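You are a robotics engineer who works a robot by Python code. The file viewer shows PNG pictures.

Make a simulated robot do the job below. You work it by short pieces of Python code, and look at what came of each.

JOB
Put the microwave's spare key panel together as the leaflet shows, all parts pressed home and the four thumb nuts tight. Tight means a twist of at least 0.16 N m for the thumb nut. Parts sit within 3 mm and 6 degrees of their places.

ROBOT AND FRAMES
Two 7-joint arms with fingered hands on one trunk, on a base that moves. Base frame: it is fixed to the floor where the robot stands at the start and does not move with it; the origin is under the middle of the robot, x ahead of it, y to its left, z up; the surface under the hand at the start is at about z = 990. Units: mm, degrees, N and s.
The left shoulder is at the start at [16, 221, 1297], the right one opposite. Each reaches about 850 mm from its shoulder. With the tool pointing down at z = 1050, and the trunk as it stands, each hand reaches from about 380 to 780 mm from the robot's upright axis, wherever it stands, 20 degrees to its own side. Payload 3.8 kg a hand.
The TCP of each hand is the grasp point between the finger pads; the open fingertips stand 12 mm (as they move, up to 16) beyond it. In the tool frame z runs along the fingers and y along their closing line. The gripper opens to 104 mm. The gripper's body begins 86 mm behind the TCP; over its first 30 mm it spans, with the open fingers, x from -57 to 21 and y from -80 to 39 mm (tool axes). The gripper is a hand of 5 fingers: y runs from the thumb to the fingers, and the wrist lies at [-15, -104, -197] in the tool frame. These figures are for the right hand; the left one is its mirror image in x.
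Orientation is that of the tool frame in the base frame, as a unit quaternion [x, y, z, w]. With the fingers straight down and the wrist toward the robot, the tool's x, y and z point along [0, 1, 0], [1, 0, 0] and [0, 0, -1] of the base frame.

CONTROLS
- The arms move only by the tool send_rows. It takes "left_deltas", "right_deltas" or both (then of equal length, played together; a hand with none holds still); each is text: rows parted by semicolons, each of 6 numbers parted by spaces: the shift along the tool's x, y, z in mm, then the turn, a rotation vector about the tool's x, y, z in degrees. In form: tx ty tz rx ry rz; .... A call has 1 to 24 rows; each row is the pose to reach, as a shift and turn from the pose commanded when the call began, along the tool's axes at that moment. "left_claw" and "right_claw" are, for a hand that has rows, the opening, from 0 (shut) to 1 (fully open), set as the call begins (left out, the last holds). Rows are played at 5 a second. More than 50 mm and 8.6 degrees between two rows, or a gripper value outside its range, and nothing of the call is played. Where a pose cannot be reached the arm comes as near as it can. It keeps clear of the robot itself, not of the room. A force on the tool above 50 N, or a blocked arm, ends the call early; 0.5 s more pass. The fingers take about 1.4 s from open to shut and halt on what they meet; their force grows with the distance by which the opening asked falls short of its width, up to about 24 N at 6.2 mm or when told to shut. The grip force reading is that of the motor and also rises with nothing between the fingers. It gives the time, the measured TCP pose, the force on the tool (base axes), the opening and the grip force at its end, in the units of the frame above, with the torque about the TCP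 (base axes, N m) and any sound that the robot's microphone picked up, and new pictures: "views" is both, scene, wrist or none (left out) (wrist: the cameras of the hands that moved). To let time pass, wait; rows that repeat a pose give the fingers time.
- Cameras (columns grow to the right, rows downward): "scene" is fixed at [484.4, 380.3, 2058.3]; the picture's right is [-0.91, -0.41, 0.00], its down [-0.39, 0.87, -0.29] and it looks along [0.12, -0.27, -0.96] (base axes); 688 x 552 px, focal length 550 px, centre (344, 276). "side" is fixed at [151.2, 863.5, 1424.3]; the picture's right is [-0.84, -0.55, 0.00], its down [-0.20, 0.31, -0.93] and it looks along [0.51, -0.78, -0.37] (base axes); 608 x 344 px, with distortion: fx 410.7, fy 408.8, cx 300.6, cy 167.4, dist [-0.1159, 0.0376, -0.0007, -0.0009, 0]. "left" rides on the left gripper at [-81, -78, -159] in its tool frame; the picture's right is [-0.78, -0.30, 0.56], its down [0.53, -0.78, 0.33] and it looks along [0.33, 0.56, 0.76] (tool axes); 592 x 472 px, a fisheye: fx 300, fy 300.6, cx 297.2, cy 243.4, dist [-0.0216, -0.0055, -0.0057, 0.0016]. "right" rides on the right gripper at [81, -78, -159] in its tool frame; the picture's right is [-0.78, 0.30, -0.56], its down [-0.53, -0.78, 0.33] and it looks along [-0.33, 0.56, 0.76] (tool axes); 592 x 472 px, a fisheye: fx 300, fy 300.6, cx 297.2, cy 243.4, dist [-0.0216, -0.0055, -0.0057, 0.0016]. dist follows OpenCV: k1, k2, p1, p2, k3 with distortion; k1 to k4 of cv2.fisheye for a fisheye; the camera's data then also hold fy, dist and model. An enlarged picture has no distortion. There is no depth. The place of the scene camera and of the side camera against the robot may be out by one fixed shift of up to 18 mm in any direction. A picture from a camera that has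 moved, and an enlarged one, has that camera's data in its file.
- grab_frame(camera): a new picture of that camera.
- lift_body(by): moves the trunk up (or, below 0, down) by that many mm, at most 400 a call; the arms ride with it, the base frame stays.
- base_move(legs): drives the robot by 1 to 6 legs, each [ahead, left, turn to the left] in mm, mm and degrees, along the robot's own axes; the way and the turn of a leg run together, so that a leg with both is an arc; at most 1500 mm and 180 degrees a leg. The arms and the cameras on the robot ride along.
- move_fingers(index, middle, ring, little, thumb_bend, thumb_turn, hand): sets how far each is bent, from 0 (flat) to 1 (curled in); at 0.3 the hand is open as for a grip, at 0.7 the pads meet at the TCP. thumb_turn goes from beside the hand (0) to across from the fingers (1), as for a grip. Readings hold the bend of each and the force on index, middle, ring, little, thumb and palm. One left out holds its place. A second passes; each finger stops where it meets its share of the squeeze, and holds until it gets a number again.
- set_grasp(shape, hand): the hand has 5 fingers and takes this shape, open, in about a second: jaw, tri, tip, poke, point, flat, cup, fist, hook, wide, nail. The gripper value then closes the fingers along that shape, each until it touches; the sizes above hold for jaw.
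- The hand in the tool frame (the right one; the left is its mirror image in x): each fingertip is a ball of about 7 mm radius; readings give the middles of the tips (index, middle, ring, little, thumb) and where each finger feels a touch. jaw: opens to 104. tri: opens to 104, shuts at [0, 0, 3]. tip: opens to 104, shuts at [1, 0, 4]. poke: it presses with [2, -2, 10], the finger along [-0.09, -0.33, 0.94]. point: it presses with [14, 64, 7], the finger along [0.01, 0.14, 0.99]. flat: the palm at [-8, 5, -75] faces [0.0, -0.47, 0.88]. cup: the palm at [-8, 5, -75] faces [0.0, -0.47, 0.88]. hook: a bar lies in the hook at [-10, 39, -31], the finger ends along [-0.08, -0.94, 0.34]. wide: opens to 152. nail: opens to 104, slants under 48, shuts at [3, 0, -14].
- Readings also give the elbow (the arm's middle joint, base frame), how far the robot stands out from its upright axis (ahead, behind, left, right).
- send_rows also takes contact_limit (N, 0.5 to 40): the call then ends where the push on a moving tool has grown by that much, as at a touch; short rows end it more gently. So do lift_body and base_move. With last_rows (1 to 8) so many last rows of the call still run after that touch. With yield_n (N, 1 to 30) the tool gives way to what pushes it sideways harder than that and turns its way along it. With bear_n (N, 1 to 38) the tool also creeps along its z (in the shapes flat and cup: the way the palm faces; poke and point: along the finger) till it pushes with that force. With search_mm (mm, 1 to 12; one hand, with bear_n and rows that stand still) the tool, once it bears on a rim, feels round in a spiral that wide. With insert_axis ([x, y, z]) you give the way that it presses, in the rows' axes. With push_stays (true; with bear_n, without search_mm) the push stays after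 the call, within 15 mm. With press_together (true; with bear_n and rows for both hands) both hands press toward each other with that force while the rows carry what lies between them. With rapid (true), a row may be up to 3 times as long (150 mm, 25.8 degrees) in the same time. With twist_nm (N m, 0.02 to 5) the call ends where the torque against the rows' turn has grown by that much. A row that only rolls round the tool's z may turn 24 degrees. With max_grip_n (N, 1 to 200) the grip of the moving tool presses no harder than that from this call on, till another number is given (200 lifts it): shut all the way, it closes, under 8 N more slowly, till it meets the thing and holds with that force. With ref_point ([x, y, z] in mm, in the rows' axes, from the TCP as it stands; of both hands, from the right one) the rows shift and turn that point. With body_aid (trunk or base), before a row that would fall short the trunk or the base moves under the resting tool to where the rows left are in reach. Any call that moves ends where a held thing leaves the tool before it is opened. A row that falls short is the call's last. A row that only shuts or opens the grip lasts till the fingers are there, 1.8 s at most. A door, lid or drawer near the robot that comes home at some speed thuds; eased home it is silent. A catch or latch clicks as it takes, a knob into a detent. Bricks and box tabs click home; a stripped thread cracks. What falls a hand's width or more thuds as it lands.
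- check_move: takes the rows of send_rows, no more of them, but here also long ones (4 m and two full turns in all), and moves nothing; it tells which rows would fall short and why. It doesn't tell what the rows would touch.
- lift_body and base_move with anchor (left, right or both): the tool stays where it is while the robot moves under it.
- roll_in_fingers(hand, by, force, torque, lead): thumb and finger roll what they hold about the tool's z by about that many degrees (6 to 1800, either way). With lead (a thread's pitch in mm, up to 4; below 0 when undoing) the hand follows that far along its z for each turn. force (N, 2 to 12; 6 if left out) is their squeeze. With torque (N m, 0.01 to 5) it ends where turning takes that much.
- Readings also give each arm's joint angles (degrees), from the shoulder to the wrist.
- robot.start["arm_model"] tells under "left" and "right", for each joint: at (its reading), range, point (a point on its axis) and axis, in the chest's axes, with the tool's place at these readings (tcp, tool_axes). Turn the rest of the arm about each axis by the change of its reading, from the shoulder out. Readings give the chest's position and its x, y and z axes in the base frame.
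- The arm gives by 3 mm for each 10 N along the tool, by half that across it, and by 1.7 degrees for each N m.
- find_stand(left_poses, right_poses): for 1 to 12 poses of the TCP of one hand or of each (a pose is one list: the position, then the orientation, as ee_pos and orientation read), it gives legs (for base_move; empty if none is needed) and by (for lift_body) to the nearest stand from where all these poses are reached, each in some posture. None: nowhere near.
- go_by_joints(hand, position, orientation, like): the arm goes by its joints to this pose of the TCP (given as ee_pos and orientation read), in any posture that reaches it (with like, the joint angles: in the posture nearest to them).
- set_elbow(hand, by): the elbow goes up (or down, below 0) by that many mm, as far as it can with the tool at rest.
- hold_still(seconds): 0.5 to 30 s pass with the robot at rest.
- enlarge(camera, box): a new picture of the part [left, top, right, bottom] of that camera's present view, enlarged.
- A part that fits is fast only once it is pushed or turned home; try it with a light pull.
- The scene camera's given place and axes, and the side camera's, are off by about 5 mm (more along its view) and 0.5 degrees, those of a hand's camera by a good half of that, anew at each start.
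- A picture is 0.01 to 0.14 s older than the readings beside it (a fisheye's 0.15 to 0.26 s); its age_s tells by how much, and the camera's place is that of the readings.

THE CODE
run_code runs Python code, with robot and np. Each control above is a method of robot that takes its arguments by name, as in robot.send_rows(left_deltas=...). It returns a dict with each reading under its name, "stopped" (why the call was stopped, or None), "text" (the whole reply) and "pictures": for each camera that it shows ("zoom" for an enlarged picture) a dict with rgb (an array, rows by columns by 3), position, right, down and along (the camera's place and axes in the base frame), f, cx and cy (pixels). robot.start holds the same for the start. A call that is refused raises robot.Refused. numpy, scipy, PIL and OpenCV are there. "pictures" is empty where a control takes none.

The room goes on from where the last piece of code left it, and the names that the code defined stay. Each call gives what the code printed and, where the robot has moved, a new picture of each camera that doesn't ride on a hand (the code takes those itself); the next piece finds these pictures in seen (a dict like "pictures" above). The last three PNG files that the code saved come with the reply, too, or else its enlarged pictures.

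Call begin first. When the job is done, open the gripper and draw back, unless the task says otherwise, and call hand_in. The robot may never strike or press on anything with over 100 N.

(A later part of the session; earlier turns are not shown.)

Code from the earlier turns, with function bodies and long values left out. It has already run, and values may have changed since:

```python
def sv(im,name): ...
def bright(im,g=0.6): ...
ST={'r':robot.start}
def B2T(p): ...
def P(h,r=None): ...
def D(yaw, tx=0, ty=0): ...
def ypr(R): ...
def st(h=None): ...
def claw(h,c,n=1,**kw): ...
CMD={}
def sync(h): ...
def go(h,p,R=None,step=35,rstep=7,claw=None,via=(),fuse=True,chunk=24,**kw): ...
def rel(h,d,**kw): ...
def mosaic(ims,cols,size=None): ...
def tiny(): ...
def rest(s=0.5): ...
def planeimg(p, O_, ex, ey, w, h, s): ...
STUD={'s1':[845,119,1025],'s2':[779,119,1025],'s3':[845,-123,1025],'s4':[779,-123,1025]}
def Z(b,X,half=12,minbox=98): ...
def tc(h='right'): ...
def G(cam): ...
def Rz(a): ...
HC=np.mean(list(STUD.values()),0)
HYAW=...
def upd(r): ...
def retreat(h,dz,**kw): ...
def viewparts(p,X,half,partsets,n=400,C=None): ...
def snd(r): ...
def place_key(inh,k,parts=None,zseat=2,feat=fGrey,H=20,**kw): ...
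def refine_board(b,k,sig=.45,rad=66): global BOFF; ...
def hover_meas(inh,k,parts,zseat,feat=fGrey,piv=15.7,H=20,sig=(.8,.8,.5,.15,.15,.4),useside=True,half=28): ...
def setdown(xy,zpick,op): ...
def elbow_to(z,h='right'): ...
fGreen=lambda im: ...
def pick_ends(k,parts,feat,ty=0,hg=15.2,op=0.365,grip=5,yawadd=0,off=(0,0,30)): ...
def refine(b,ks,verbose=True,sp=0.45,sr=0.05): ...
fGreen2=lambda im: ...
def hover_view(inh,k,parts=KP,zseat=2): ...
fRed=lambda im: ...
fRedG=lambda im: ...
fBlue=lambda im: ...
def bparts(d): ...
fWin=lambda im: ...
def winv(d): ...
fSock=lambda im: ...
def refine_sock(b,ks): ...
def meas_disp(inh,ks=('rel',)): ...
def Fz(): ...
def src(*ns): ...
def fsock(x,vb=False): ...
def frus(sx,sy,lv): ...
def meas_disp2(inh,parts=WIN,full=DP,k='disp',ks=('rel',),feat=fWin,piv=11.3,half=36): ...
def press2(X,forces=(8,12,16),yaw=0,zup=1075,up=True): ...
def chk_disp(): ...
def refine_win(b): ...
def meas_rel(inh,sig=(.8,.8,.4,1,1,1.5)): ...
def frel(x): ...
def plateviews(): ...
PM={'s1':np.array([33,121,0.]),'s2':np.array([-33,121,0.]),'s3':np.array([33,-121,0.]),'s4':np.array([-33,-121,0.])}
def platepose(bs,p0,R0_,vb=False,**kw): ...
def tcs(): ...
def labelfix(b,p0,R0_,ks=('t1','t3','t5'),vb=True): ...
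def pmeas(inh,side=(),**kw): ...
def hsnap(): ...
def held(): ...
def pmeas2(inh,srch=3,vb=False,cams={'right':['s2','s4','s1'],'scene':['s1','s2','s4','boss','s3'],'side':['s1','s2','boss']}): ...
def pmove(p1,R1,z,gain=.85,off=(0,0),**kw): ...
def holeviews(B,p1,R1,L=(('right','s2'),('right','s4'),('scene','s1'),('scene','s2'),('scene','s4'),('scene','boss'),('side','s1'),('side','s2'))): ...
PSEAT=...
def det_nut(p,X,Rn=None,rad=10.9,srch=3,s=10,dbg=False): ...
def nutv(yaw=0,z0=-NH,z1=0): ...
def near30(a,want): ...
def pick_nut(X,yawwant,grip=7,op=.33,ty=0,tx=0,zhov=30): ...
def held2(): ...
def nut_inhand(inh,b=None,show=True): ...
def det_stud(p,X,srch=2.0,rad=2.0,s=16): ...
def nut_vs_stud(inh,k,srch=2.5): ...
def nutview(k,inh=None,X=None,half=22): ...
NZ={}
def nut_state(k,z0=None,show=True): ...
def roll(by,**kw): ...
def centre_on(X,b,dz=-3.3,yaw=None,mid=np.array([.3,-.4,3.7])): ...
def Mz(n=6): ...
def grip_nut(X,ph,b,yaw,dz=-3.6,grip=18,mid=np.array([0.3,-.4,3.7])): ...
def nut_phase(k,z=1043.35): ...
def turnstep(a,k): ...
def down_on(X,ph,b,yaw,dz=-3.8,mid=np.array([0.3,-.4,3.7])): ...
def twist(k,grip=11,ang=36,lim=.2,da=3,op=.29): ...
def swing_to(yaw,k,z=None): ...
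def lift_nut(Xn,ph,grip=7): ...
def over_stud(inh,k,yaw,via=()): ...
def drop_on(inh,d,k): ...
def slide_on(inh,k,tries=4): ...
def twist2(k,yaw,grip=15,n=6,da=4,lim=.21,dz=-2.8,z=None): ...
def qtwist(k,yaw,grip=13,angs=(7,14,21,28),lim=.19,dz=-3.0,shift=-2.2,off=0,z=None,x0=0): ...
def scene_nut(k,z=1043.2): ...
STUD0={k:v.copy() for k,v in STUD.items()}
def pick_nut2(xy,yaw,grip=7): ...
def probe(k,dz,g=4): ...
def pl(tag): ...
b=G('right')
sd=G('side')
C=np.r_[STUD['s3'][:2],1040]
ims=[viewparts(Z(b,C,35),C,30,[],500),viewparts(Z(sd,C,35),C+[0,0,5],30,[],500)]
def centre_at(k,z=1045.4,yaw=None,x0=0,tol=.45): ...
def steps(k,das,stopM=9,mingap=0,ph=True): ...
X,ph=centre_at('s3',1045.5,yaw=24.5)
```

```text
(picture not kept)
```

```python
claw('right',.29,2); X,ph=centre_at('s3',1045.5,yaw=near30(27.2,50)); claw('right',0,3,max_grip_n=14); rest(); pl('grip')
hit=steps('s3',[7]*13,stopM=.075,mingap=29.5); st('right'); tiny()
```

```text
nut s3 outline z 1043.61 lateral [-0.03  0.14] phase 25.6 inl 82 stud [0.15 0.05] 13.9
 nut s3 outline z 1043.61 lateral [-0.02  0.12] phase 25.4 inl 87 stud [-0.27 -0.92] 13.5
 nut s3 outline z 1043.57 lateral [-0.02  0.1 ] phase 26.0 inl 85 stud [-0.12 -0.62] 13.6
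grip [ 840.3 -120.2 1046. ] cmd [ 842.1 -121.5 1045.4] gap 31.9 [[0.5, 14.5, 3.1], [0.5, -17.4, 3.6]] w 16.9 gf 14.4 13.8 13.7 F [ 0.3  0.9 -0.1] M [-0.01 -0.02 -0.01]
   50.3 z 1045.5 Mz 0.04 F [ 0.5 -0.3  0. ] 14.0 13.6 [[3.8, 15.0, 4.6], [0.5, -17.4, 3.6]] gap 32.4 (28.7, 59)
   43.5 z 1045.4 Mz 0.04 F [ 2.6 -1.3 -0.4] 14.2 13.2 [[3.8, 15.0, 4.6], [0.9, -16.6, 3.1]] gap 31.6 (17.0, 48)
   36.5 z 1045.5 Mz 0.01 F [ 2.6 -1.4  0. ] 14.2 12.0 [[0.2, 15.8, 3.7], [3.0, -16.3, 2.8]] gap 32.1 (9.2, 56)
   29.5 z 1045.8 Mz 0.02 F [-0.4 -0.4  0.4] 12.9 13.2 [[0.2, 15.8, 3.7], [3.0, -16.3, 2.8]] gap 32.1 (23.5, 56)
   22.4 z 1046.2 Mz 0.04 F [-0.2  0.   0.2] 12.9 13.3 [[0.2, 15.8, 3.7], [2.4, -16.7, 2.3]] gap 32.5 (18.7, 54)
   15.3 z 1047.0 Mz 0.0 F [-1.9  1.7  0.1] 12.9 13.8 [[0.2, 15.8, 3.7], [1.2, -17.8, 3.3]] gap 33.6 (16.1, 62)
   8.5 z 1047.2 Mz 0.01 F [-1.   2.4  0. ] 12.6 14.0 [[0.2, 15.8, 3.7], [1.2, -17.8, 3.3]] gap 33.6 (9.7, 60)
   1.2 z 1047.3 Mz 0.04 F [-1.8  3.2 -0.4] 12.5 13.9 [[0.2, 15.8, 3.7], [1.2, -17.8, 3.3]] gap 33.6 (2.6, 62)
   -5.9 z 1047.2 Mz 0.02 F [ 1.6  1.6 -0.9] 13.5 12.8 [[0.2, 15.8, 3.7], [1.2, -17.8, 3.3]] gap 33.6 (25.2, 61)
   -12.6 z 1047.1 Mz 0.02 F [0.2 2.  0.6] 13.3 13.4 [[0.2, 15.8, 3.7], [1.2, -17.8, 3.3]] gap 33.6 (19.7, 61)
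   -19.6 z 1047.1 Mz 0.01 F [-1.   1.4  0.3] 12.6 14.4 [[0.4, 13.7, 4.2], [1.2, -17.8, 3.3]] gap 31.5 (13.3, 60)
   -26.7 z 1046.9 Mz 0.03 F [0.3 3.3 0.1] 13.0 14.1 [[0.4, 13.7, 4.2], [1.2, -17.8, 3.3]] gap 31.5 (6.9, 63)
   -33.6 z 1045.0 Mz 0.06 F [ 0.1  0.3 -0.2] 13.2 13.2 [[0.4, 13.7, 4.2], [1.2, -16.5, 2.8]] gap 30.2 (28.9, 59)
right T[ 840.8 -122.7 1045. ] yaw -33.6 lean[0.4 0. ] F[ 0.1  0.3 -0.2] M[-0.02  0.    0.06] w 15.4 ff [13.2, 0.1, 0.0, 0.0, 13.2, 0.0] J[ 54  54 -49  90  37 -80  60] elb[ 443 -197 1203]
at 1844 s; pictures: scene, side, t.png
```

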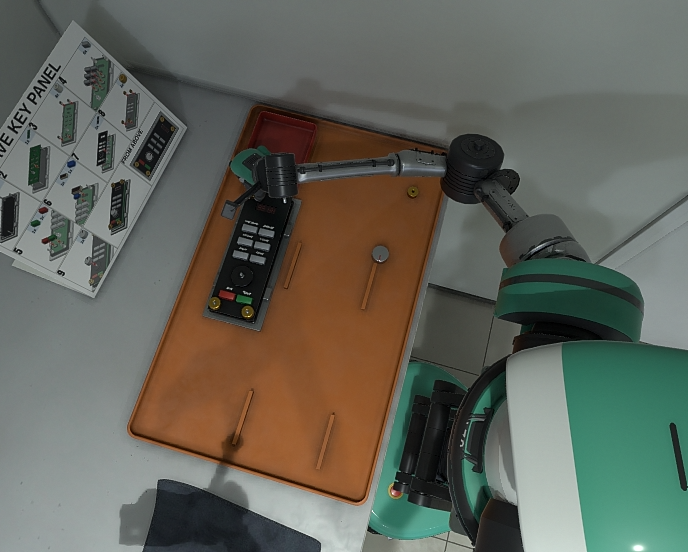

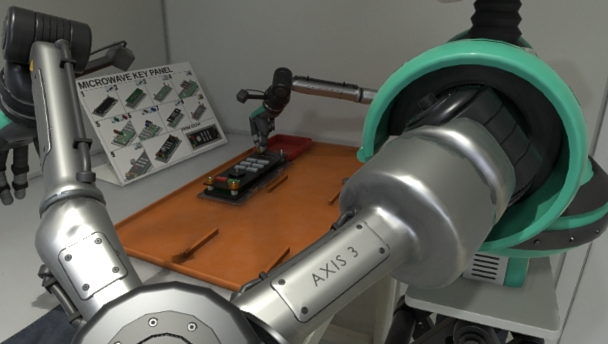

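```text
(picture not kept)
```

```python
claw('right',.29,2); X,ph,b=nut_state('s3',show=False); X,ph=centre_at('s3',1045.4,yaw=near30(ph,35)); claw('right',0,3,max_grip_n=15); rest(); pl('grip')
hit=steps('s3',[5]*14,stopM=.2,mingap=28.5); st('right'); tiny()
```

```text
nut s3 outline z 1043.23 lateral [0.03 0.01] phase 29.1 inl 85 stud [0.23 0.15] 12.1
 nut s3 outline z 1043.32 lateral [0.02 0.06] phase 28.3 inl 73 stud [ 0.47 -0.35] 12.0
 nut s3 outline z 1043.34 lateral [0.04 0.14] phase 28.5 inl 76 stud [-0.18 -0.42] 11.8
 nut s3 outline z 1043.35 lateral [0.04 0.12] phase 28.5 inl 73 stud [-0.2  -0.44] 11.8
grip [ 840.4 -121.8 1045.4] cmd [ 840.2 -121.7 1045. ] gap 31.4 [[0.2, 14.1, 3.8], [-0.2, -17.3, 2.5]] w 15.2 gf 14.7 15.9 14.5 F [ 0.9  1.4 -0.4] M [ 0.02 -0.03  0.02]
   24.0 z 1045.4 Mz 0.05 F [2.7 0.6 0.1] 16.1 14.3 [[-0.7, 14.8, 3.6], [-0.2, -17.3, 2.5]] gap 32.1 (24.1, 54)
   19.3 z 1045.6 Mz 0.09 F [1.8 1.6 0. ] 15.9 14.3 [[-0.7, 14.8, 3.6], [-0.2, -17.3, 2.5]] gap 32.1 (19.8, 56)
   14.2 z 1045.0 Mz 0.03 F [ 1.5 -0.1 -1.5] 15.0 14.1 [[1.6, 15.9, 4.8], [1.1, -16.4, 2.5]] gap 32.3 (15.3, 61)
   9.2 z 1045.0 Mz 0.06 F [ 1.8 -0.6 -0.9] 15.5 13.9 [[1.6, 15.9, 4.8], [1.1, -16.4, 2.5]] gap 32.3 (10.3, 57)
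   4.3 z 1045.1 Mz 0.03 F [ 1.4  0.4 -1.2] 15.5 14.1 [[1.6, 15.9, 4.8], [1.1, -16.4, 2.5]] gap 32.3 (5.3, 60)
   -0.8 z 1045.0 Mz 0.05 F [ 1.1  0.  -0.1] 15.3 14.6 [[1.6, 15.9, 4.8], [1.1, -16.4, 2.5]] gap 32.3 (1.2, 65)
   -5.6 z 1044.9 Mz 0.06 F [3.  0.3 0.1] 16.0 13.9 [[-0.4, 15.1, 5.0], [1.1, -17.1, 3.1]] gap 32.2 (27.0, 62)
   -10.6 z 1044.9 Mz 0.12 F [ 1.4  0.9 -1.3] 15.7 14.0 [[-0.1, 14.3, 3.4], [1.7, -17.5, 3.2]] gap 31.8 (18.4, 62)
   -15.7 z 1044.9 Mz 0.1 F [1.8 2.1 0.5] 15.9 13.9 [[-0.1, 14.3, 3.4], [0.9, -16.7, 2.8]] gap 31.0 (15.3, 65)
   -20.6 z 1044.9 Mz 0.08 F [2.3 0.1 0.6] 15.8 13.9 [[-0.1, 14.3, 3.4], [0.9, -16.7, 2.8]] gap 31.0 (10.2, 63)
   -25.6 z 1045.0 Mz 0.08 F [ 2.   1.2 -0.1] 15.7 14.0 [[-0.1, 14.3, 3.4], [0.9, -16.7, 2.8]] gap 31.0 (8.2, 60)
   -30.6 z 1044.9 Mz 0.1 F [ 1.4  1.  -1. ] 15.8 13.6 [[-0.1, 14.3, 3.4], [0.3, -16.9, 3.5]] gap 31.2 (4.2, 63)
   -35.3 z 1046.6 Mz 0.11 F [3.8 1.1 0.5] 16.5 12.7 [[1.7, 14.7, 3.4], [0.3, -16.9, 3.5]] gap 31.6 (1.8, 61)
   -40.9 z 1046.6 Mz 0.12 F [ 4.3  1.7 -0.8] 17.3 12.5 [[1.0, 15.3, 4.8], [0.3, -16.9, 3.5]] gap 32.2 (29.1, 63)
right T[ 839.9 -122.  1046.6] yaw -40.9 lean[0.3 0.1] F[ 4.3  1.7 -0.8] M[-0.03 -0.08  0.12] w 14.3 ff [17.3, 0.0, 0.0, 0.1, 12.5, 0.1] J[ 55  51 -50  89  34 -85  67] elb[ 447 -192 1200]
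at 1870 s; pictures: scene, side, t.png
```

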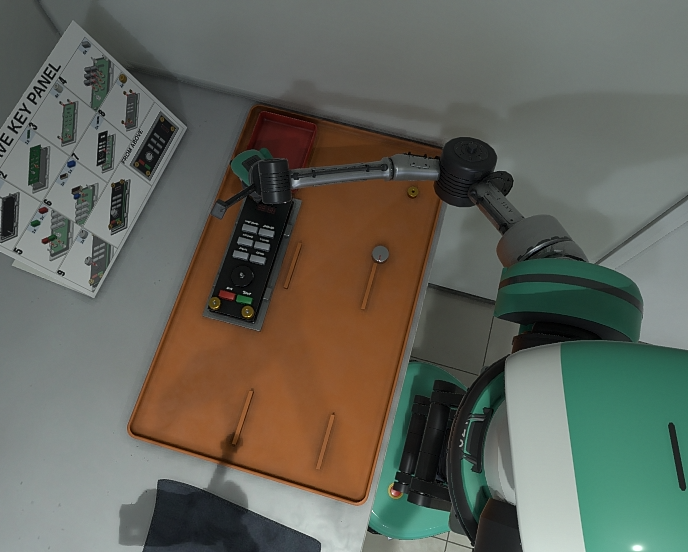

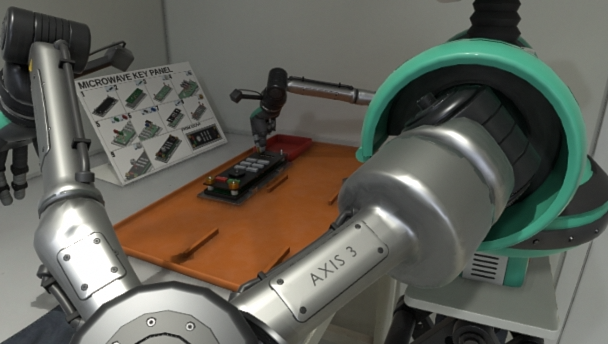

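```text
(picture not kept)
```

```python
claw('right',.29,2); X,ph,b=nut_state('s3',show=False); X,ph=centre_at('s3',1045.3,yaw=near30(ph,25)); claw('right',0,3,max_grip_n=20); rest(); pl('grip')
hit=steps('s3',[5]*12,stopM=.235,mingap=27.5); m,f=Mz(4); print(np.round(m,3),np.round(f,1)); pl('end'); claw('right',.29,2); X,ph,b=nut_state('s3')
```

```text
nut s3 outline z 1043.14 lateral [-0.05 -0.  ] phase 29.2 inl 91 stud [0.66 0.22] 11.3
 nut s3 outline z 1043.14 lateral [0.01 0.04] phase 28.8 inl 73 stud [0.09 0.28] 11.3
grip [ 841.1 -122.1 1045.4] cmd [ 841.2 -121.7 1045.3] gap 33.2 [[-0.1, 15.2, 4.6], [-0.1, -18.0, 2.9]] w 17.7 gf 9.9 8.6 8.7 F [-0.2  0.  -0.2] M [ 0.01 -0.02  0.01]
   24.3 z 1045.5 Mz 0.01 F [-0.3 -0.9 -0.3] 8.1 7.9 [[1.3, 15.1, 3.6], [-1.1, -16.9, 2.9]] gap 32.0 (27.7, 59)
   19.3 z 1046.7 Mz 0.07 F [-0.5  0.9  0. ] 11.0 11.6 [[0.7, 14.3, 4.5], [-0.7, -18.4, 2.6]] gap 32.7 (28.1, 56)
   14.2 z 1046.7 Mz 0.07 F [ 0.  -0.7  0.3] 19.1 19.3 [[0.7, 14.3, 4.5], [-0.4, -17.1, 3.8]] gap 31.4 (28.1, 58)
   9.7 z 1046.6 Mz 0.14 F [1.8 0.5 0.1] 20.2 17.8 [[0.2, 13.4, 4.4], [-0.4, -17.1, 3.8]] gap 30.5 (23.0, 61)
   4.3 z 1046.7 Mz 0.16 F [ 1.6 -0.5 -0.2] 20.0 18.3 [[0.2, 13.4, 4.4], [-0.4, -17.1, 3.8]] gap 30.5 (18.2, 61)
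STOPPED: stopped in row 3 (right hand): the held thing left the tool; the commanded pose is now the measured one
   -0.5 z 1052.7 Mz 0.0 F [2.6 5.  4.8] 0.1 7.3 [[0.5, 13.7, 3.7], [7.3, 0.1, 0.9]] gap 13.6 (20.9, 23)
[ 0.033 -0.017 -0.002] [1.3 3.8 4.3]
end [ 843.7 -116.6 1052.8] cmd [ 844.3 -112.6 1052.7] gap 3.3 [[0.6, 5.9, 3.5], [9.4, 2.6, 0.6]] w 0.1 gf 19.4 0.1 0.0 F [2.2 2.1 3.5] M [ 0.02 -0.03  0.01]
 nut s3 outline z 1043.13 lateral [0.13 0.11] phase 19.5 inl 75 stud [ 0.37 -0.28] 11.2
at 1891 s; pictures: scene, side, a.png
```

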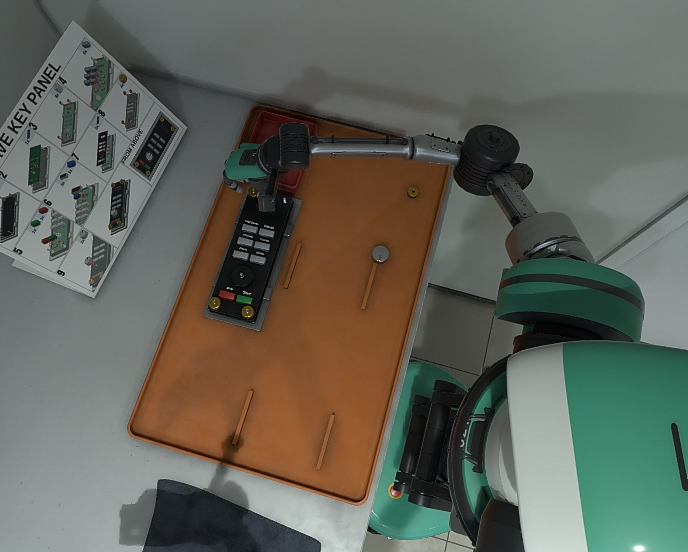

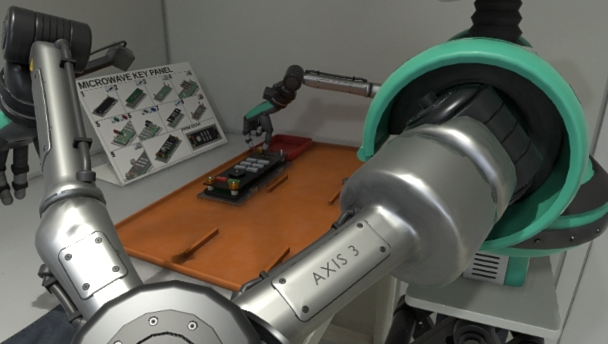

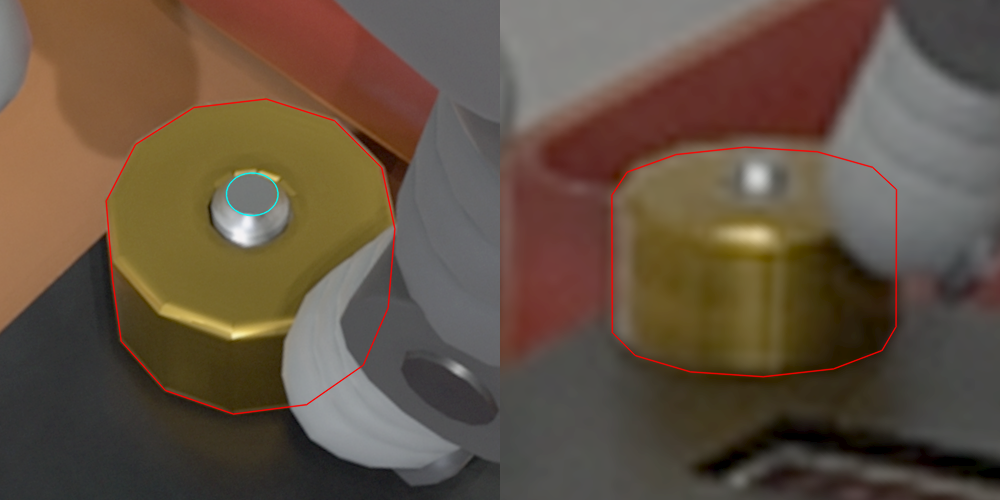

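```python
retreat('right',14); claw('right',.29,2,max_grip_n=10)
def turnz(da,k,z,x=0):
    p,R=CMD['right']; c=p+R.apply([.3,-.6,0]); Q=Rz(-da); pn=c+Q.apply(p-c)+R.apply([x,0,0]); pn[2]+=np.clip((z-P('right')[0][2])*.8,-1.2,.5)
    return go('right',pn,Q*R,rstep=7,fuse=False)
def tighten(k,yaw,grip=21,z=1045.0,n=8,da=6,lim=.22,zc=None):
    X,ph,b=nut_state(k,show=False); X,ph=centre_at(k,z,yaw=near30(ph,yaw),tol=.4); m0,f0=Mz(2); print(' M0',np.round(m0,2),np.round(f0,1))
    claw('right',0,2,max_grip_n=12); turnz(0,k,z)
    for i in range(3):
        r=claw('right',0,1,max_grip_n=grip)
        if r['right_gripper_force']>grip-3: break
    pl(' grip'); ms=[]; t=np.array(r['right_fingertips'])[[0,4]]
    for i in range(n):
        if t[0,1]-t[1,1]<28.3 or abs(t[1,0])>4.5: print('  unsafe'); break
        r=turnz(da,k,z); m=B2T(r['right_moment']); t=np.array(r['right_fingertips'])[[0,4]]; ms.append(m[2]); F=B2T(r['right_contact_force'])
        print('  ',round(ypr(P('right')[1])[0],1),'z',round(P('right')[0][2],1),'Mz',round(m[2],2),'F',np.round(F,1),r['right_finger forces'][0],r['right_finger forces'][4],t.tolist(),'gap',round(t[0,1]-t[1,1],1))
        if r['stopped'] or np.mean(ms[-2:])>lim or m[2]>lim+.04 or P('right')[0][2]>z+1.4: break
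    claw('right',.29,2,max_grip_n=10); rest(); sync('right'); X,ph2,b=nut_state(k); print(' turned cw',round(-((ph2-ph+25)%30-25),1),'wrist',len(ms)*da); return ms
X,ph,b=nut_state('s3',show=False); rel('right',np.r_[(X-b['hp'][0])[:2],0],fuse=False)
ms=tighten('s3',20,n=6)
```

```text
nut s3 outline z 1042.98 lateral [-0.04 -0.03] phase 19.5 inl 70 stud [ 0.62 -0.04] 13.5
 nut s3 outline z 1043.0 lateral [0.02 0.02] phase 18.8 inl 82 stud [0.1  0.09] 12.7
 nut s3 outline z 1043.09 lateral [0.05 0.1 ] phase 19.2 inl 77 stud [0.02 0.48] 10.6
 nut s3 outline z 1043.13 lateral [0.04 0.09] phase 19.4 inl 73 stud [0.14 0.15] 11.1
 nut s3 outline z 1043.04 lateral [0.01 0.02] phase 18.6 inl 73 stud [0.04 0.61] 11.1
 M0 [ 0.02  0.01 -0.  ] [-0.  -0.1 -0.1]
 grip [ 841.1 -122.1 1044.7] cmd [ 841.7 -121.8 1045.3] gap 31.3 [[3.5, 14.8, 3.5], [-0.2, -16.5, 3.4]] w 17.0 gf 20.9 16.4 16.0 F [ 0.7  0.8 -0.1] M [ 0.02 -0.02 -0.04]
   13.0 z 1046.4 Mz 0.11 F [0.4 2.7 1.2] 12.8 9.7 [[1.4, 14.4, 3.9], [-1.4, -17.4, 3.0]] gap 31.8
   6.7 z 1045.3 Mz 0.04 F [ 2.  -0.3  0.5] 19.2 17.4 [[3.4, 15.2, 3.8], [-0.1, -15.7, 2.3]] gap 30.9
   1.1 z 1045.2 Mz 0.16 F [1.8 1.2 0.8] 21.5 19.9 [[0.2, 14.2, 4.6], [-1.7, -16.4, 2.4]] gap 30.6
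   -4.8 z 1044.6 Mz 0.14 F [0.4 1.4 1.7] 20.6 20.1 [[1.7, 14.4, 4.3], [-2.3, -16.2, 1.5]] gap 30.6
   -10.8 z 1045.6 Mz 0.15 F [-0.3 -2.1  1.9] 20.4 20.4 [[1.7, 14.4, 4.3], [0.0, -17.4, 3.2]] gap 31.8
   -16.9 z 1043.5 Mz 0.08 F [2.3 2.6 1.4] 18.8 16.6 [[1.7, 14.4, 4.3], [3.5, -16.1, 2.9]] gap 30.5
 nut s3 outline z 1042.99 lateral [0.09 0.05] phase 4.9 inl 82 stud [0.15 0.16] 9.6
 turned cw 13.7 wrist 36
at 1913 s; pictures: scene, side, a.png
```

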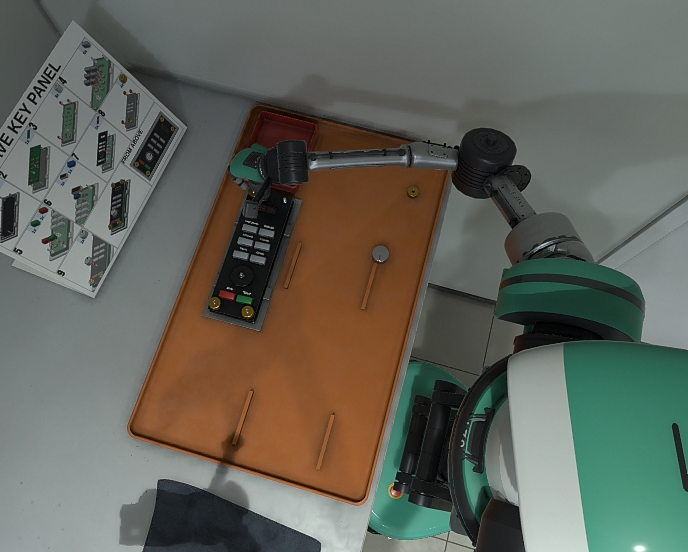

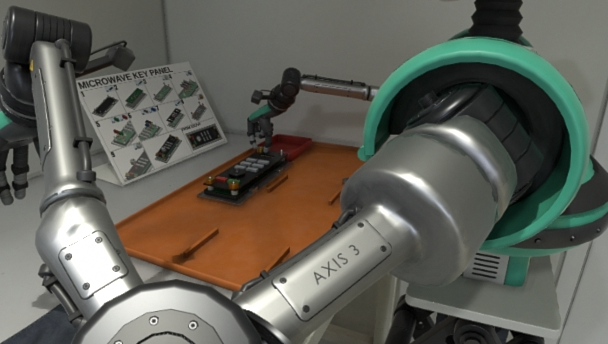

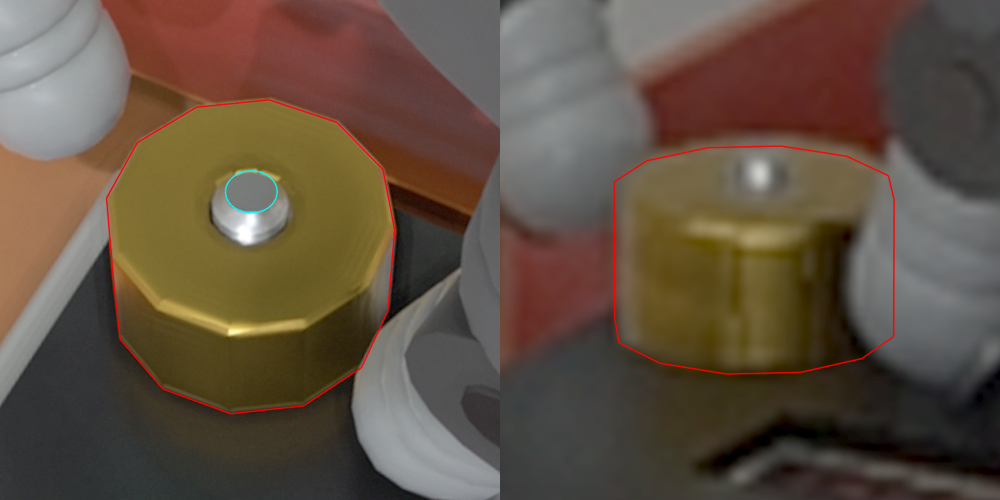

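```python
def zmean(k,n=3):
    # mean of the height readings over tiny swings, less the commanded height
    e=[]
    for i in range(n):
        turnstep(3*(-1)**i,k); rest(); e.append(P('right')[0][2]-CMD['right'][0][2])
    return CMD['right'][0][2]+np.mean(e)
def centre2(k,z,yaw):
    rest(); sync('right'); swing_to(yaw,k,z=max(z+.5,CMD['right'][0][2])); rest()
    rel('right',[0,0,z+.5-CMD['right'][0][2]],fuse=False,step=2); zt=zmean(k,4)
    for i in range(2):
        X,ph,b=nut_state(k,show=False); R=CMD['right'][1]; Xc=X.copy(); e=zt-b['hp'][0][2]
        d=np.r_[(X-b['hp'][0]-R.apply([.2,-.7,0]))[:2],0]; w=X-b['position']; d[:2]+=-e*w[:2]/w[2]*(-1)*(-1)*0   # lateral offset as seen
        d[:2]+=w[:2]/(-w[2])*e      # a higher true hand puts the nut farther along the view
        d[2]=z-zt; rel('right',d*[.85,.85,1],fuse=False); zt=z; rest()
        if np.abs(d[:2]).max()<.6: break
    return X,ph
def stwist(k,yaw,grip=23,z=1045.2,ang=32,da=4,lim=.2):
    X,ph,b=nut_state(k,show=False); X,ph=centre2(k,z,near30(ph,yaw)); m0,f0=Mz(2); print(' M0',np.round(m0,2),np.round(f0,1))
    claw('right',0,2,max_grip_n=12)
    for i in range(4):
        r=claw('right',0,1,max_grip_n=grip)
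        if min(r['right_finger forces'][0],r['right_finger forces'][4])>grip-6: break
    pl(' grip'); t=np.array(r['right_fingertips'])[[0,4]]; hit=None
    if t[0,1]-t[1,1]>28.5 and abs(t[1,0])<4:
        r=upd(robot.send_rows(right_deltas='; '.join('0 0 0 0 0 %g'%a for a in np.arange(da,ang+.1,da)),twist_nm=lim,ref_point=[.3,-.7,4])); hit=r['stopped']; pl(' end'); print(' yaw',round(ypr(P('right')[1])[0],1))
    claw('right',.29,2,max_grip_n=10); rest(); sync('right'); X,ph2,b=nut_state(k); print(' turned cw',round(-((ph2-ph+27)%30-27),1),'hit',hit); return hit
hit=stwist('s3',10)
```

```text
nut s3 outline z 1043.01 lateral [0.04 0.02] phase 4.6 inl 83 stud [0.28 0.4 ] 9.4
 nut s3 outline z 1043.05 lateral [0.01 0.01] phase 4.3 inl 77 stud [-0.06 -0.41] 11.0
 nut s3 outline z 1043.07 lateral [-0.01 -0.01] phase 4.4 inl 80 stud [0.24 0.69] 10.6
 M0 [-0.01  0.03  0.01] [-0.1 -0.1  1.1]
STOPPED: stopped in row 1 (right hand): the held thing left the tool; the commanded pose is now the measured one
 grip [ 847.  -124.1 1044. ] cmd [ 842.2 -122.9 1044.3] gap -6.1 [[3.6, 3.2, 2.4], [-4.9, 9.3, -4.9]] w 3.7 gf 23.3 21.9 0.0 F [ 8.3 -0.8  0.1] M [-0.01 -0.01 -0.02]
 nut s3 outline z 1043.18 lateral [0.05 0.05] phase 17.7 inl 65 stud [-3.82 -0.56] 13.1
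 turned cw 16.7 hit None
at 1933 s; pictures: scene, side, a.png
```

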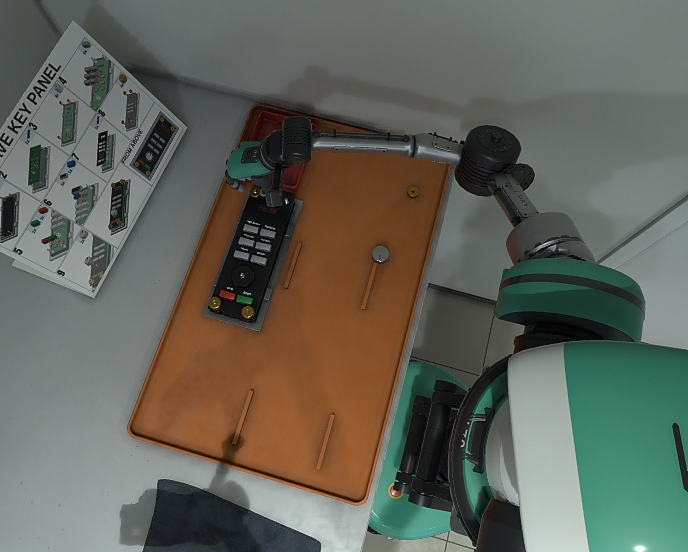

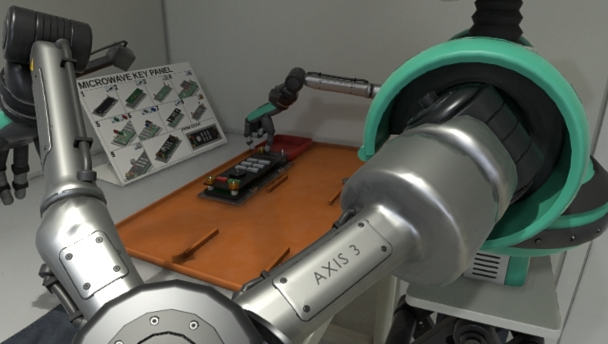

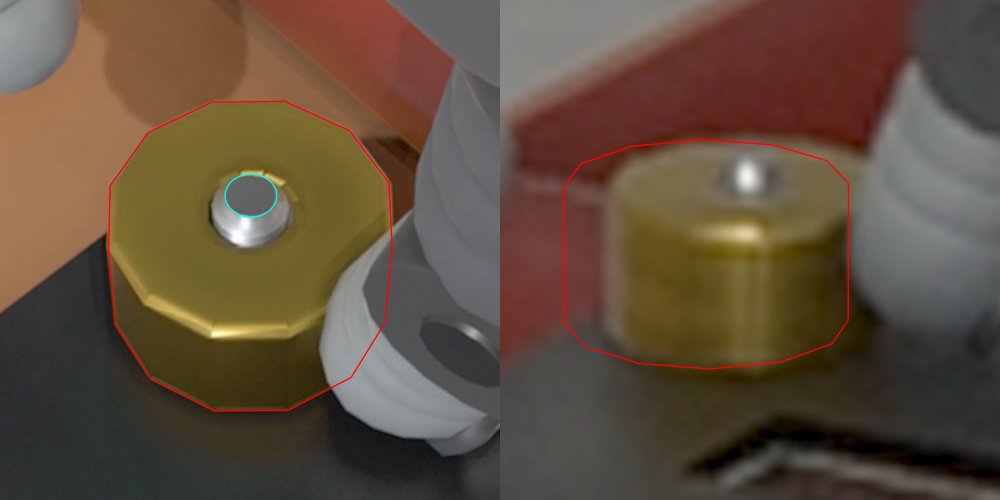

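```python
rest(); sync('right'); pl('now'); retreat('right',45); go('right',[860,-60,1120],D(0),step=15,chunk=3); go('right',[760,230,1120],D(20),step=25,rstep=6,chunk=4); rest(); st('right')
def scene_state(save=True):
    sc=G('scene'); out={}
    for k in ('s1','s2','s3','s4'):
        if k in NZ:
            X=np.r_[STUD[k][:2],1043.2]; d=det_nut(Z(sc,X,18),X,srch=5); out[k]=np.r_[d[0][:2],d[4],d[3]]
        else:
            S,s_=det_stud(Z(sc,STUD[k],14),STUD[k],5); out[k]=np.r_[S[:2],-1,s_]
        print(k,'shift from start',np.round(out[k][:2]-STUD0[k][:2],2),'phase',round(out[k][2],1),round(out[k][3]))
    if save:
        M=Rz(HYAW).as_matrix(); sv(bright(planeimg(Z(sc,PSEAT,160),PSEAT,-M[:,1],M[:,0],320,140,4)),'a.png')
        sv(viewparts(Z(G('side'),PSEAT-[0,0,10],130),PSEAT-[0,0,10],125,[],800),'b.png')
    return out
SS=scene_state()
```

```text
now [ 844.  -124.  1044.8] cmd [ 844.  -124.  1044.8] gap 46.2 [[0.3, 21.8, 4.4], [0.0, -24.4, 3.3]] w 29.7 gf 0.1 0.0 3.1 F [-2.9  0.3  0. ] M [-0.02  0.   -0.02]
right T[ 759.8  230.2 1120.3] yaw 20.0 lean[0.1 0.3] F[0.3 1.  0.5] M[ 0.03 -0.   -0.02] w 27.8 ff [0.0, 0.0, 0.0, 0.0, 0.0, 0.0] J[ 65  28 -58 106  45 -87  43] elb[ 527  -94 1196]
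s1 shift from start [-2.4  -0.32] phase 22.0 94
s2 shift from start [-2.51 -0.38] phase 4.6 33
s3 shift from start [-3.53 -0.45] phase 17.6 87
s4 shift from start [-3.48 -0.26] phase -1.0 9
at 1943 s; pictures: scene, side, a.png, b.png
```

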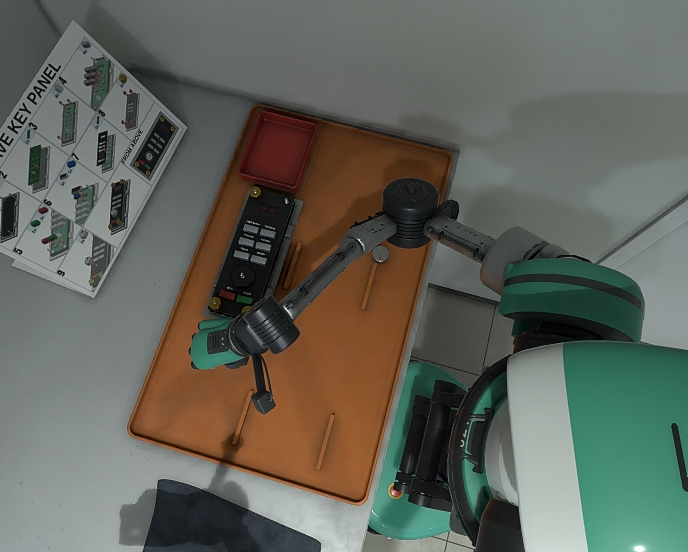

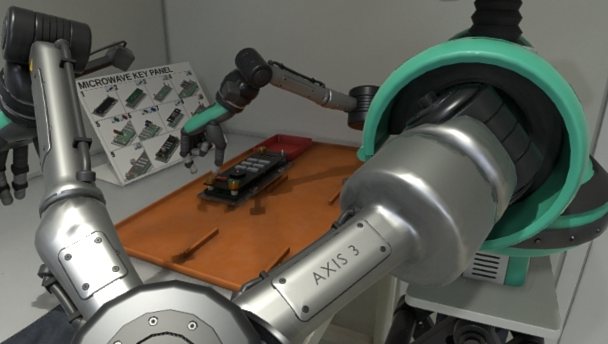

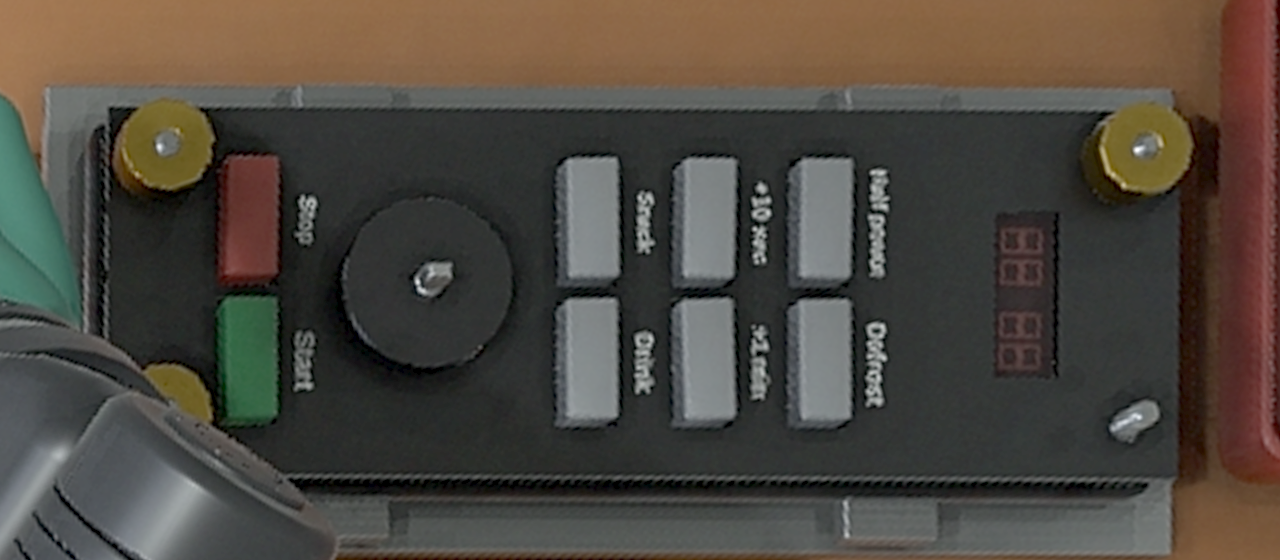

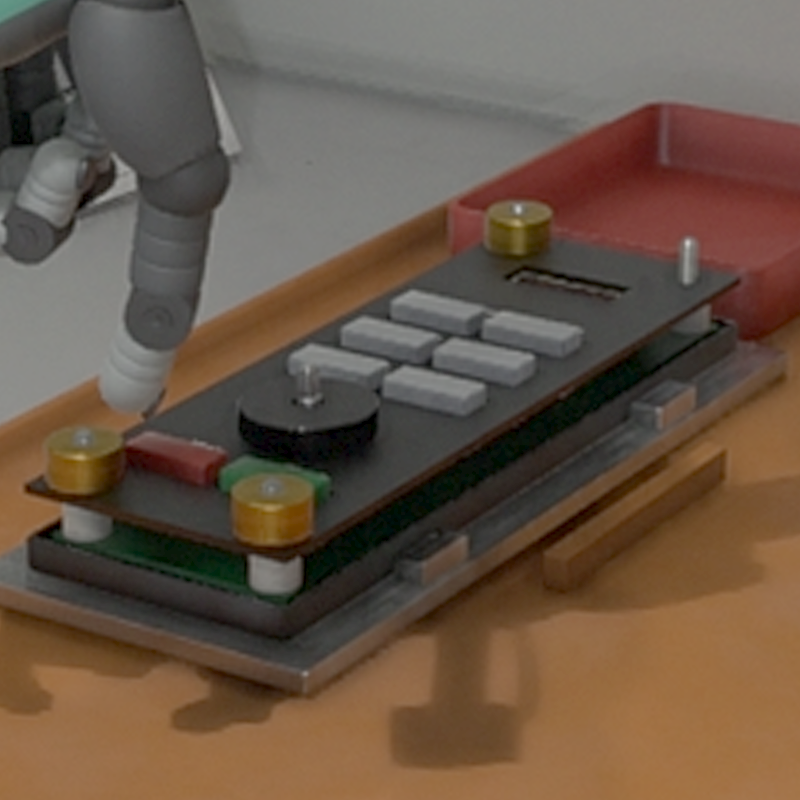

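```python
def upd_studs(SS,ks):
    global HC,HYAW,PSEAT
    A=np.array([PM[k][:2] for k in ks]); Bq=np.array([SS[k][:2] for k in ks]); a=A-A.mean(0); b_=Bq-Bq.mean(0)
    th=np.degrees(np.arctan2((a[:,0]*b_[:,1]-a[:,1]*b_[:,0]).sum(),(a*b_).sum())); c=Bq.mean(0)-Rz(th).apply(np.r_[A.mean(0),0])[:2]
    HC=(c[0],c[1]); HYAW=th; PSEAT=np.array([c[0],c[1],1031.8])
    for k in STUD: STUD[k]=np.r_[c+Rz(th).apply(PM[k])[:2],1046.0]
    print('HC',np.round(c,2),'yaw',round(th,2))
upd_studs(SS,['s1','s3','s4'])
def gapnow():
    t=np.array(ST['r']['right_fingertips'])[[0,4]]; return t[0,1]-t[1,1],t
def xy_centre(k,tol=.45):
    for i in range(3):
        X,ph,b=nut_state(k,show=False); R=CMD['right'][1]; d=np.r_[(X-b['hp'][0]-R.apply([.2,-.7,0]))[:2],0]
        if np.abs(d).max()<tol: break
        rel('right',d*(.9 if i==0 else .6),fuse=False,step=2)
    return X,ph
def nail_height(up=1.3):
    rest(); sync('right'); z=CMD['right'][0][2]
    if z>1045.6: rel('right',[0,0,1045.4-z],step=2,fuse=False,contact_limit=2)
    for i in range(9):
        F=B2T(rest()['right_mean force'])[2]
        if F>.7:
            F=(F+B2T(rest()['right_mean force'])[2])/2
            if F>.7: break
        rel('right',[0,0,-.45],fuse=False)
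    else: raise RuntimeError('no plate')
    zc=CMD['right'][0][2]+.3*F; print(' nail contact cmd z',round(zc,1),'read',round(P('right')[0][2],1),'F',round(F,1)); rel('right',[0,0,zc+up-CMD['right'][0][2]],fuse=False); rest()
def goto_nut(k,yaw):
    R=D(yaw); go('right',np.r_[STUD[k][:2],1085],R,step=20,rstep=6,chunk=4); go('right',np.r_[STUD[k][:2],1062],R,step=8,contact_limit=2.5)
    X,ph,b=nut_state(k,show=False); R=D(near30(ph,yaw)); corr=CMD['right'][0]-b['hp'][0]
    r=go('right',np.r_[(X+corr-R.apply([.2,-.7,0]))[:2],1056],R,step=4,fuse=False); r=rel('right',[0,0,-10],step=2,contact_limit=2,fuse=False)
    if r['stopped']: tc(); raise RuntimeError('touch')
def ltwist(k,yaw,grip=16.5,ang=55,da=5,lim=.2,recal=True):
    rest(); sync('right'); X,ph,b=nut_state(k,show=False); y0=near30(ph,yaw)
    if abs(ypr(CMD['right'][1])[0]-y0)>1.5: swing_to(y0,k,z=max(1046,CMD['right'][0][2]))
    xy_centre(k,.8); nail_height(); X,ph=xy_centre(k); m0,f0=Mz(2)
    for i in range(4):
        claw('right',0,3,max_grip_n=11); rest(); g,t=gapnow(); pl(' g11')
        if g>30.2: break
        claw('right',.29,2); rel('right',[0,0,.5],fuse=False)
    else: raise RuntimeError('soft')
    for i in range(3):
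        r=claw('right',0,1,max_grip_n=grip)
        if min(r['right_finger forces'][0],r['right_finger forces'][4])>grip-4: break
    pl(' grip'); g,t=gapnow(); hit=None; ms=[]
    if g>29.3 and abs(t[1,0])<4:
        r=upd(robot.send_rows(right_deltas='; '.join('0 0 0 0 0 %g'%a for a in np.arange(da,ang+.1,da)),twist_nm=lim,ref_point=[.2,-.7,4])); hit=r['stopped']; pl(' end'); print(' yaw',round(y0,1),'->',round(ypr(P('right')[1])[0],1))
    claw('right',.29,2,max_grip_n=10); rest(); sync('right'); X,ph2,b=nut_state(k); print(' turned cw (mod 30)',round((ph-ph2+3)%30-3,1),'hit',hit); return hit
goto_nut('s3',20); hit=ltwist('s3',20)
```

```text
HC [803.    -1.77] yaw 0.07
 nut s3 outline z 1043.06 lateral [0.04 0.09] phase 17.1 inl 78 stud [ 0.54 -0.6 ] 10.7
 nut s3 outline z 1043.02 lateral [-0.03 -0.06] phase 16.8 inl 73 stud [0.34 0.04] 10.5
 nut s3 outline z 1043.14 lateral [0.04 0.08] phase 16.6 inl 71 stud [ 0.2  -0.04] 10.1
 nail contact cmd z 1043.2 read 1045.3 F 2.4
 nut s3 outline z 1043.0 lateral [-0.01 -0.01] phase 16.5 inl 72 stud [ 1.11 -0.05] 10.8
 nut s3 outline z 1043.07 lateral [0.02 0.04] phase 16.9 inl 73 stud [ 0.78 -1.35] 11.7
 g11 [ 837.4 -123.2 1046.4] cmd [ 837.6 -122.7 1044.5] gap 34.4 [[-0.1, 16.8, 3.8], [-0.5, -17.6, 4.2]] w 15.7 gf 5.9 4.8 6.0 F [-0.9 -1.8  0. ] M [-0.02  0.    0.01]
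 grip [ 837.5 -123.8 1046. ] cmd [ 837.6 -122.7 1044.5] gap 31.3 [[0.2, 15.1, 4.1], [0.0, -16.2, 2.7]] w 16.4 gf 16.6 15.2 16.4 F [-1.  -1.7 -0.2] M [0.01 0.02 0.  ]
 end [ 834.4 -128.1 1045.7] cmd [ 837.6 -122.7 1044.5] gap 30.1 [[1.7, 13.7, 4.5], [-1.6, -16.4, 2.8]] w 13.9 gf 16.6 12.2 19.4 F [-8.7 -7.8 -0.3] M [-0.02  0.03  0.12]
 yaw 16.8 -> -37.9
 nut s3 outline z 1043.04 lateral [-0.05 -0.01] phase 5.3 inl 86 stud [0.83 0.26] 9.0
 turned cw (mod 30) 11.6 hit None
at 1976 s; pictures: scene, side, a.png
```

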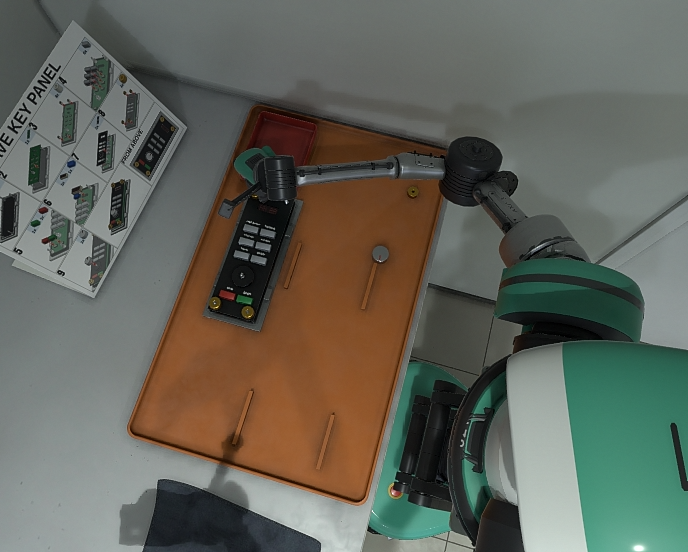

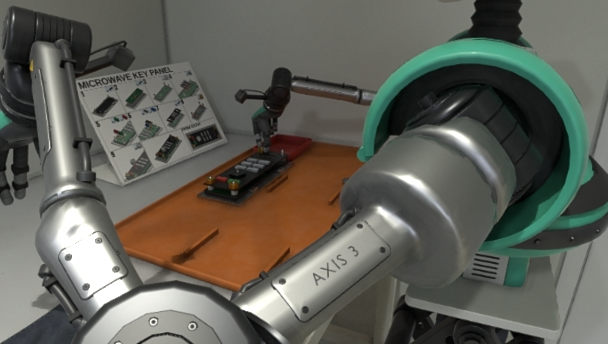

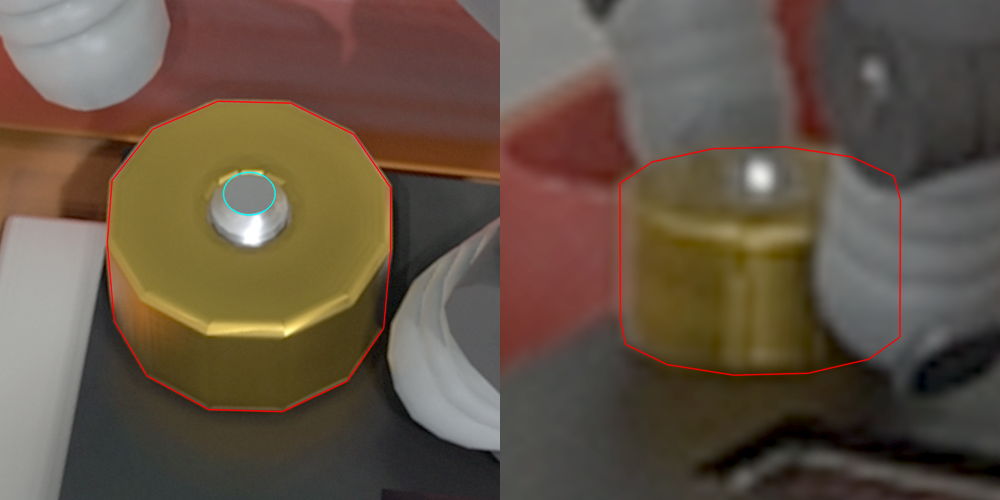

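```python
def ltwist(k,yaw,grip=16.5,ang=55,da=5,lim=.2,up=1.0,off=0,cal=True):
    rest(); sync('right'); X,ph,b=nut_state(k,show=False); y0=near30(ph+off,yaw)
    if abs(ypr(CMD['right'][1])[0]-y0)>1.5: swing_to(y0,k,z=CMD['right'][0][2]+.6)
    xy_centre(k,.6); nail_height(up); X,ph=xy_centre(k,.8); m0,f0=Mz(1)
    for i in range(4):
        claw('right',0,3,max_grip_n=11); r=rest(); g,t=gapnow(); pl(' g11')
        if g>30.2: break
        claw('right',.29,2); rel('right',[0,0,.5],fuse=False)
    else: raise RuntimeError('soft')
    F=B2T(r['right_mean force'])
    if np.linalg.norm(F[:2])>1: rel('right',np.r_[np.clip(F[:2]*.35,-1,1),0],fuse=False)
    for i in range(4):
        r=claw('right',0,1,max_grip_n=grip)
        if min(r['right_finger forces'][0],r['right_finger forces'][4])>grip-4: break
    pl(' grip'); g,t=gapnow(); hit=None
    if g>29.0 and abs(t[1,0])<4:
        r=upd(robot.send_rows(right_deltas='; '.join('0 0 0 0 0 %g'%a for a in np.arange(da,ang+.1,da)),twist_nm=lim,ref_point=[.2,-.7,4])); hit=r['stopped']; pl(' end'); print(' yaw',round(y0,1),'->',round(ypr(P('right')[1])[0],1))
    claw('right',.29,2,max_grip_n=10); rest(); sync('right'); X,ph2,b=nut_state(k); print(' turned cw (mod 30)',round((ph-ph2+3)%30-3,1),'hit',hit); return hit
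_ns=nut_state
def nut_state(k,z0=None,show=True):
    import io,contextlib
    if show: return _ns(k,z0,True)
    with contextlib.redirect_stdout(io.StringIO()): return _ns(k,z0,False)
hit=ltwist('s3',-5,grip=22,ang=30,da=5,lim=.19)
```

```text
nail contact cmd z 1044.3 read 1043.8 F 2.4
 g11 [ 837.5 -124.2 1044.9] cmd [ 837.2 -124.1 1045.3] gap 33.7 [[0.3, 15.6, 3.6], [0.0, -18.1, 3.1]] w 19.1 gf 11.1 9.1 9.0 F [ 0.3 -1.1 -0. ] M [ 0.01 -0.    0.  ]
 grip [ 837.3 -124.4 1044.8] cmd [ 837.3 -124.5 1045.3] gap 30.2 [[-0.5, 13.6, 4.5], [-0.5, -16.6, 3.5]] w 17.5 gf 21.6 19.4 19.2 F [-0.  -1.1  0.1] M [-0.03 -0.04  0.01]
 end [ 837.6 -124.2 1044.9] cmd [ 837.3 -124.5 1045.3] gap 29.3 [[2.5, 13.0, 3.4], [-4.8, -16.3, 1.8]] w 15.8 gf 22.1 22.7 22.7 F [-0.3 -0.9 -0.2] M [ 0.01 -0.06  0.15]
 yaw 5.2 -> -24.6
 nut s3 outline z 1042.97 lateral [-0.05 -0.02] phase 5.7 inl 81 stud [ 0.65 -0.66] 13.0
 turned cw (mod 30) -0.1 hit None
at 1995 s; pictures: scene, side, a.png
```

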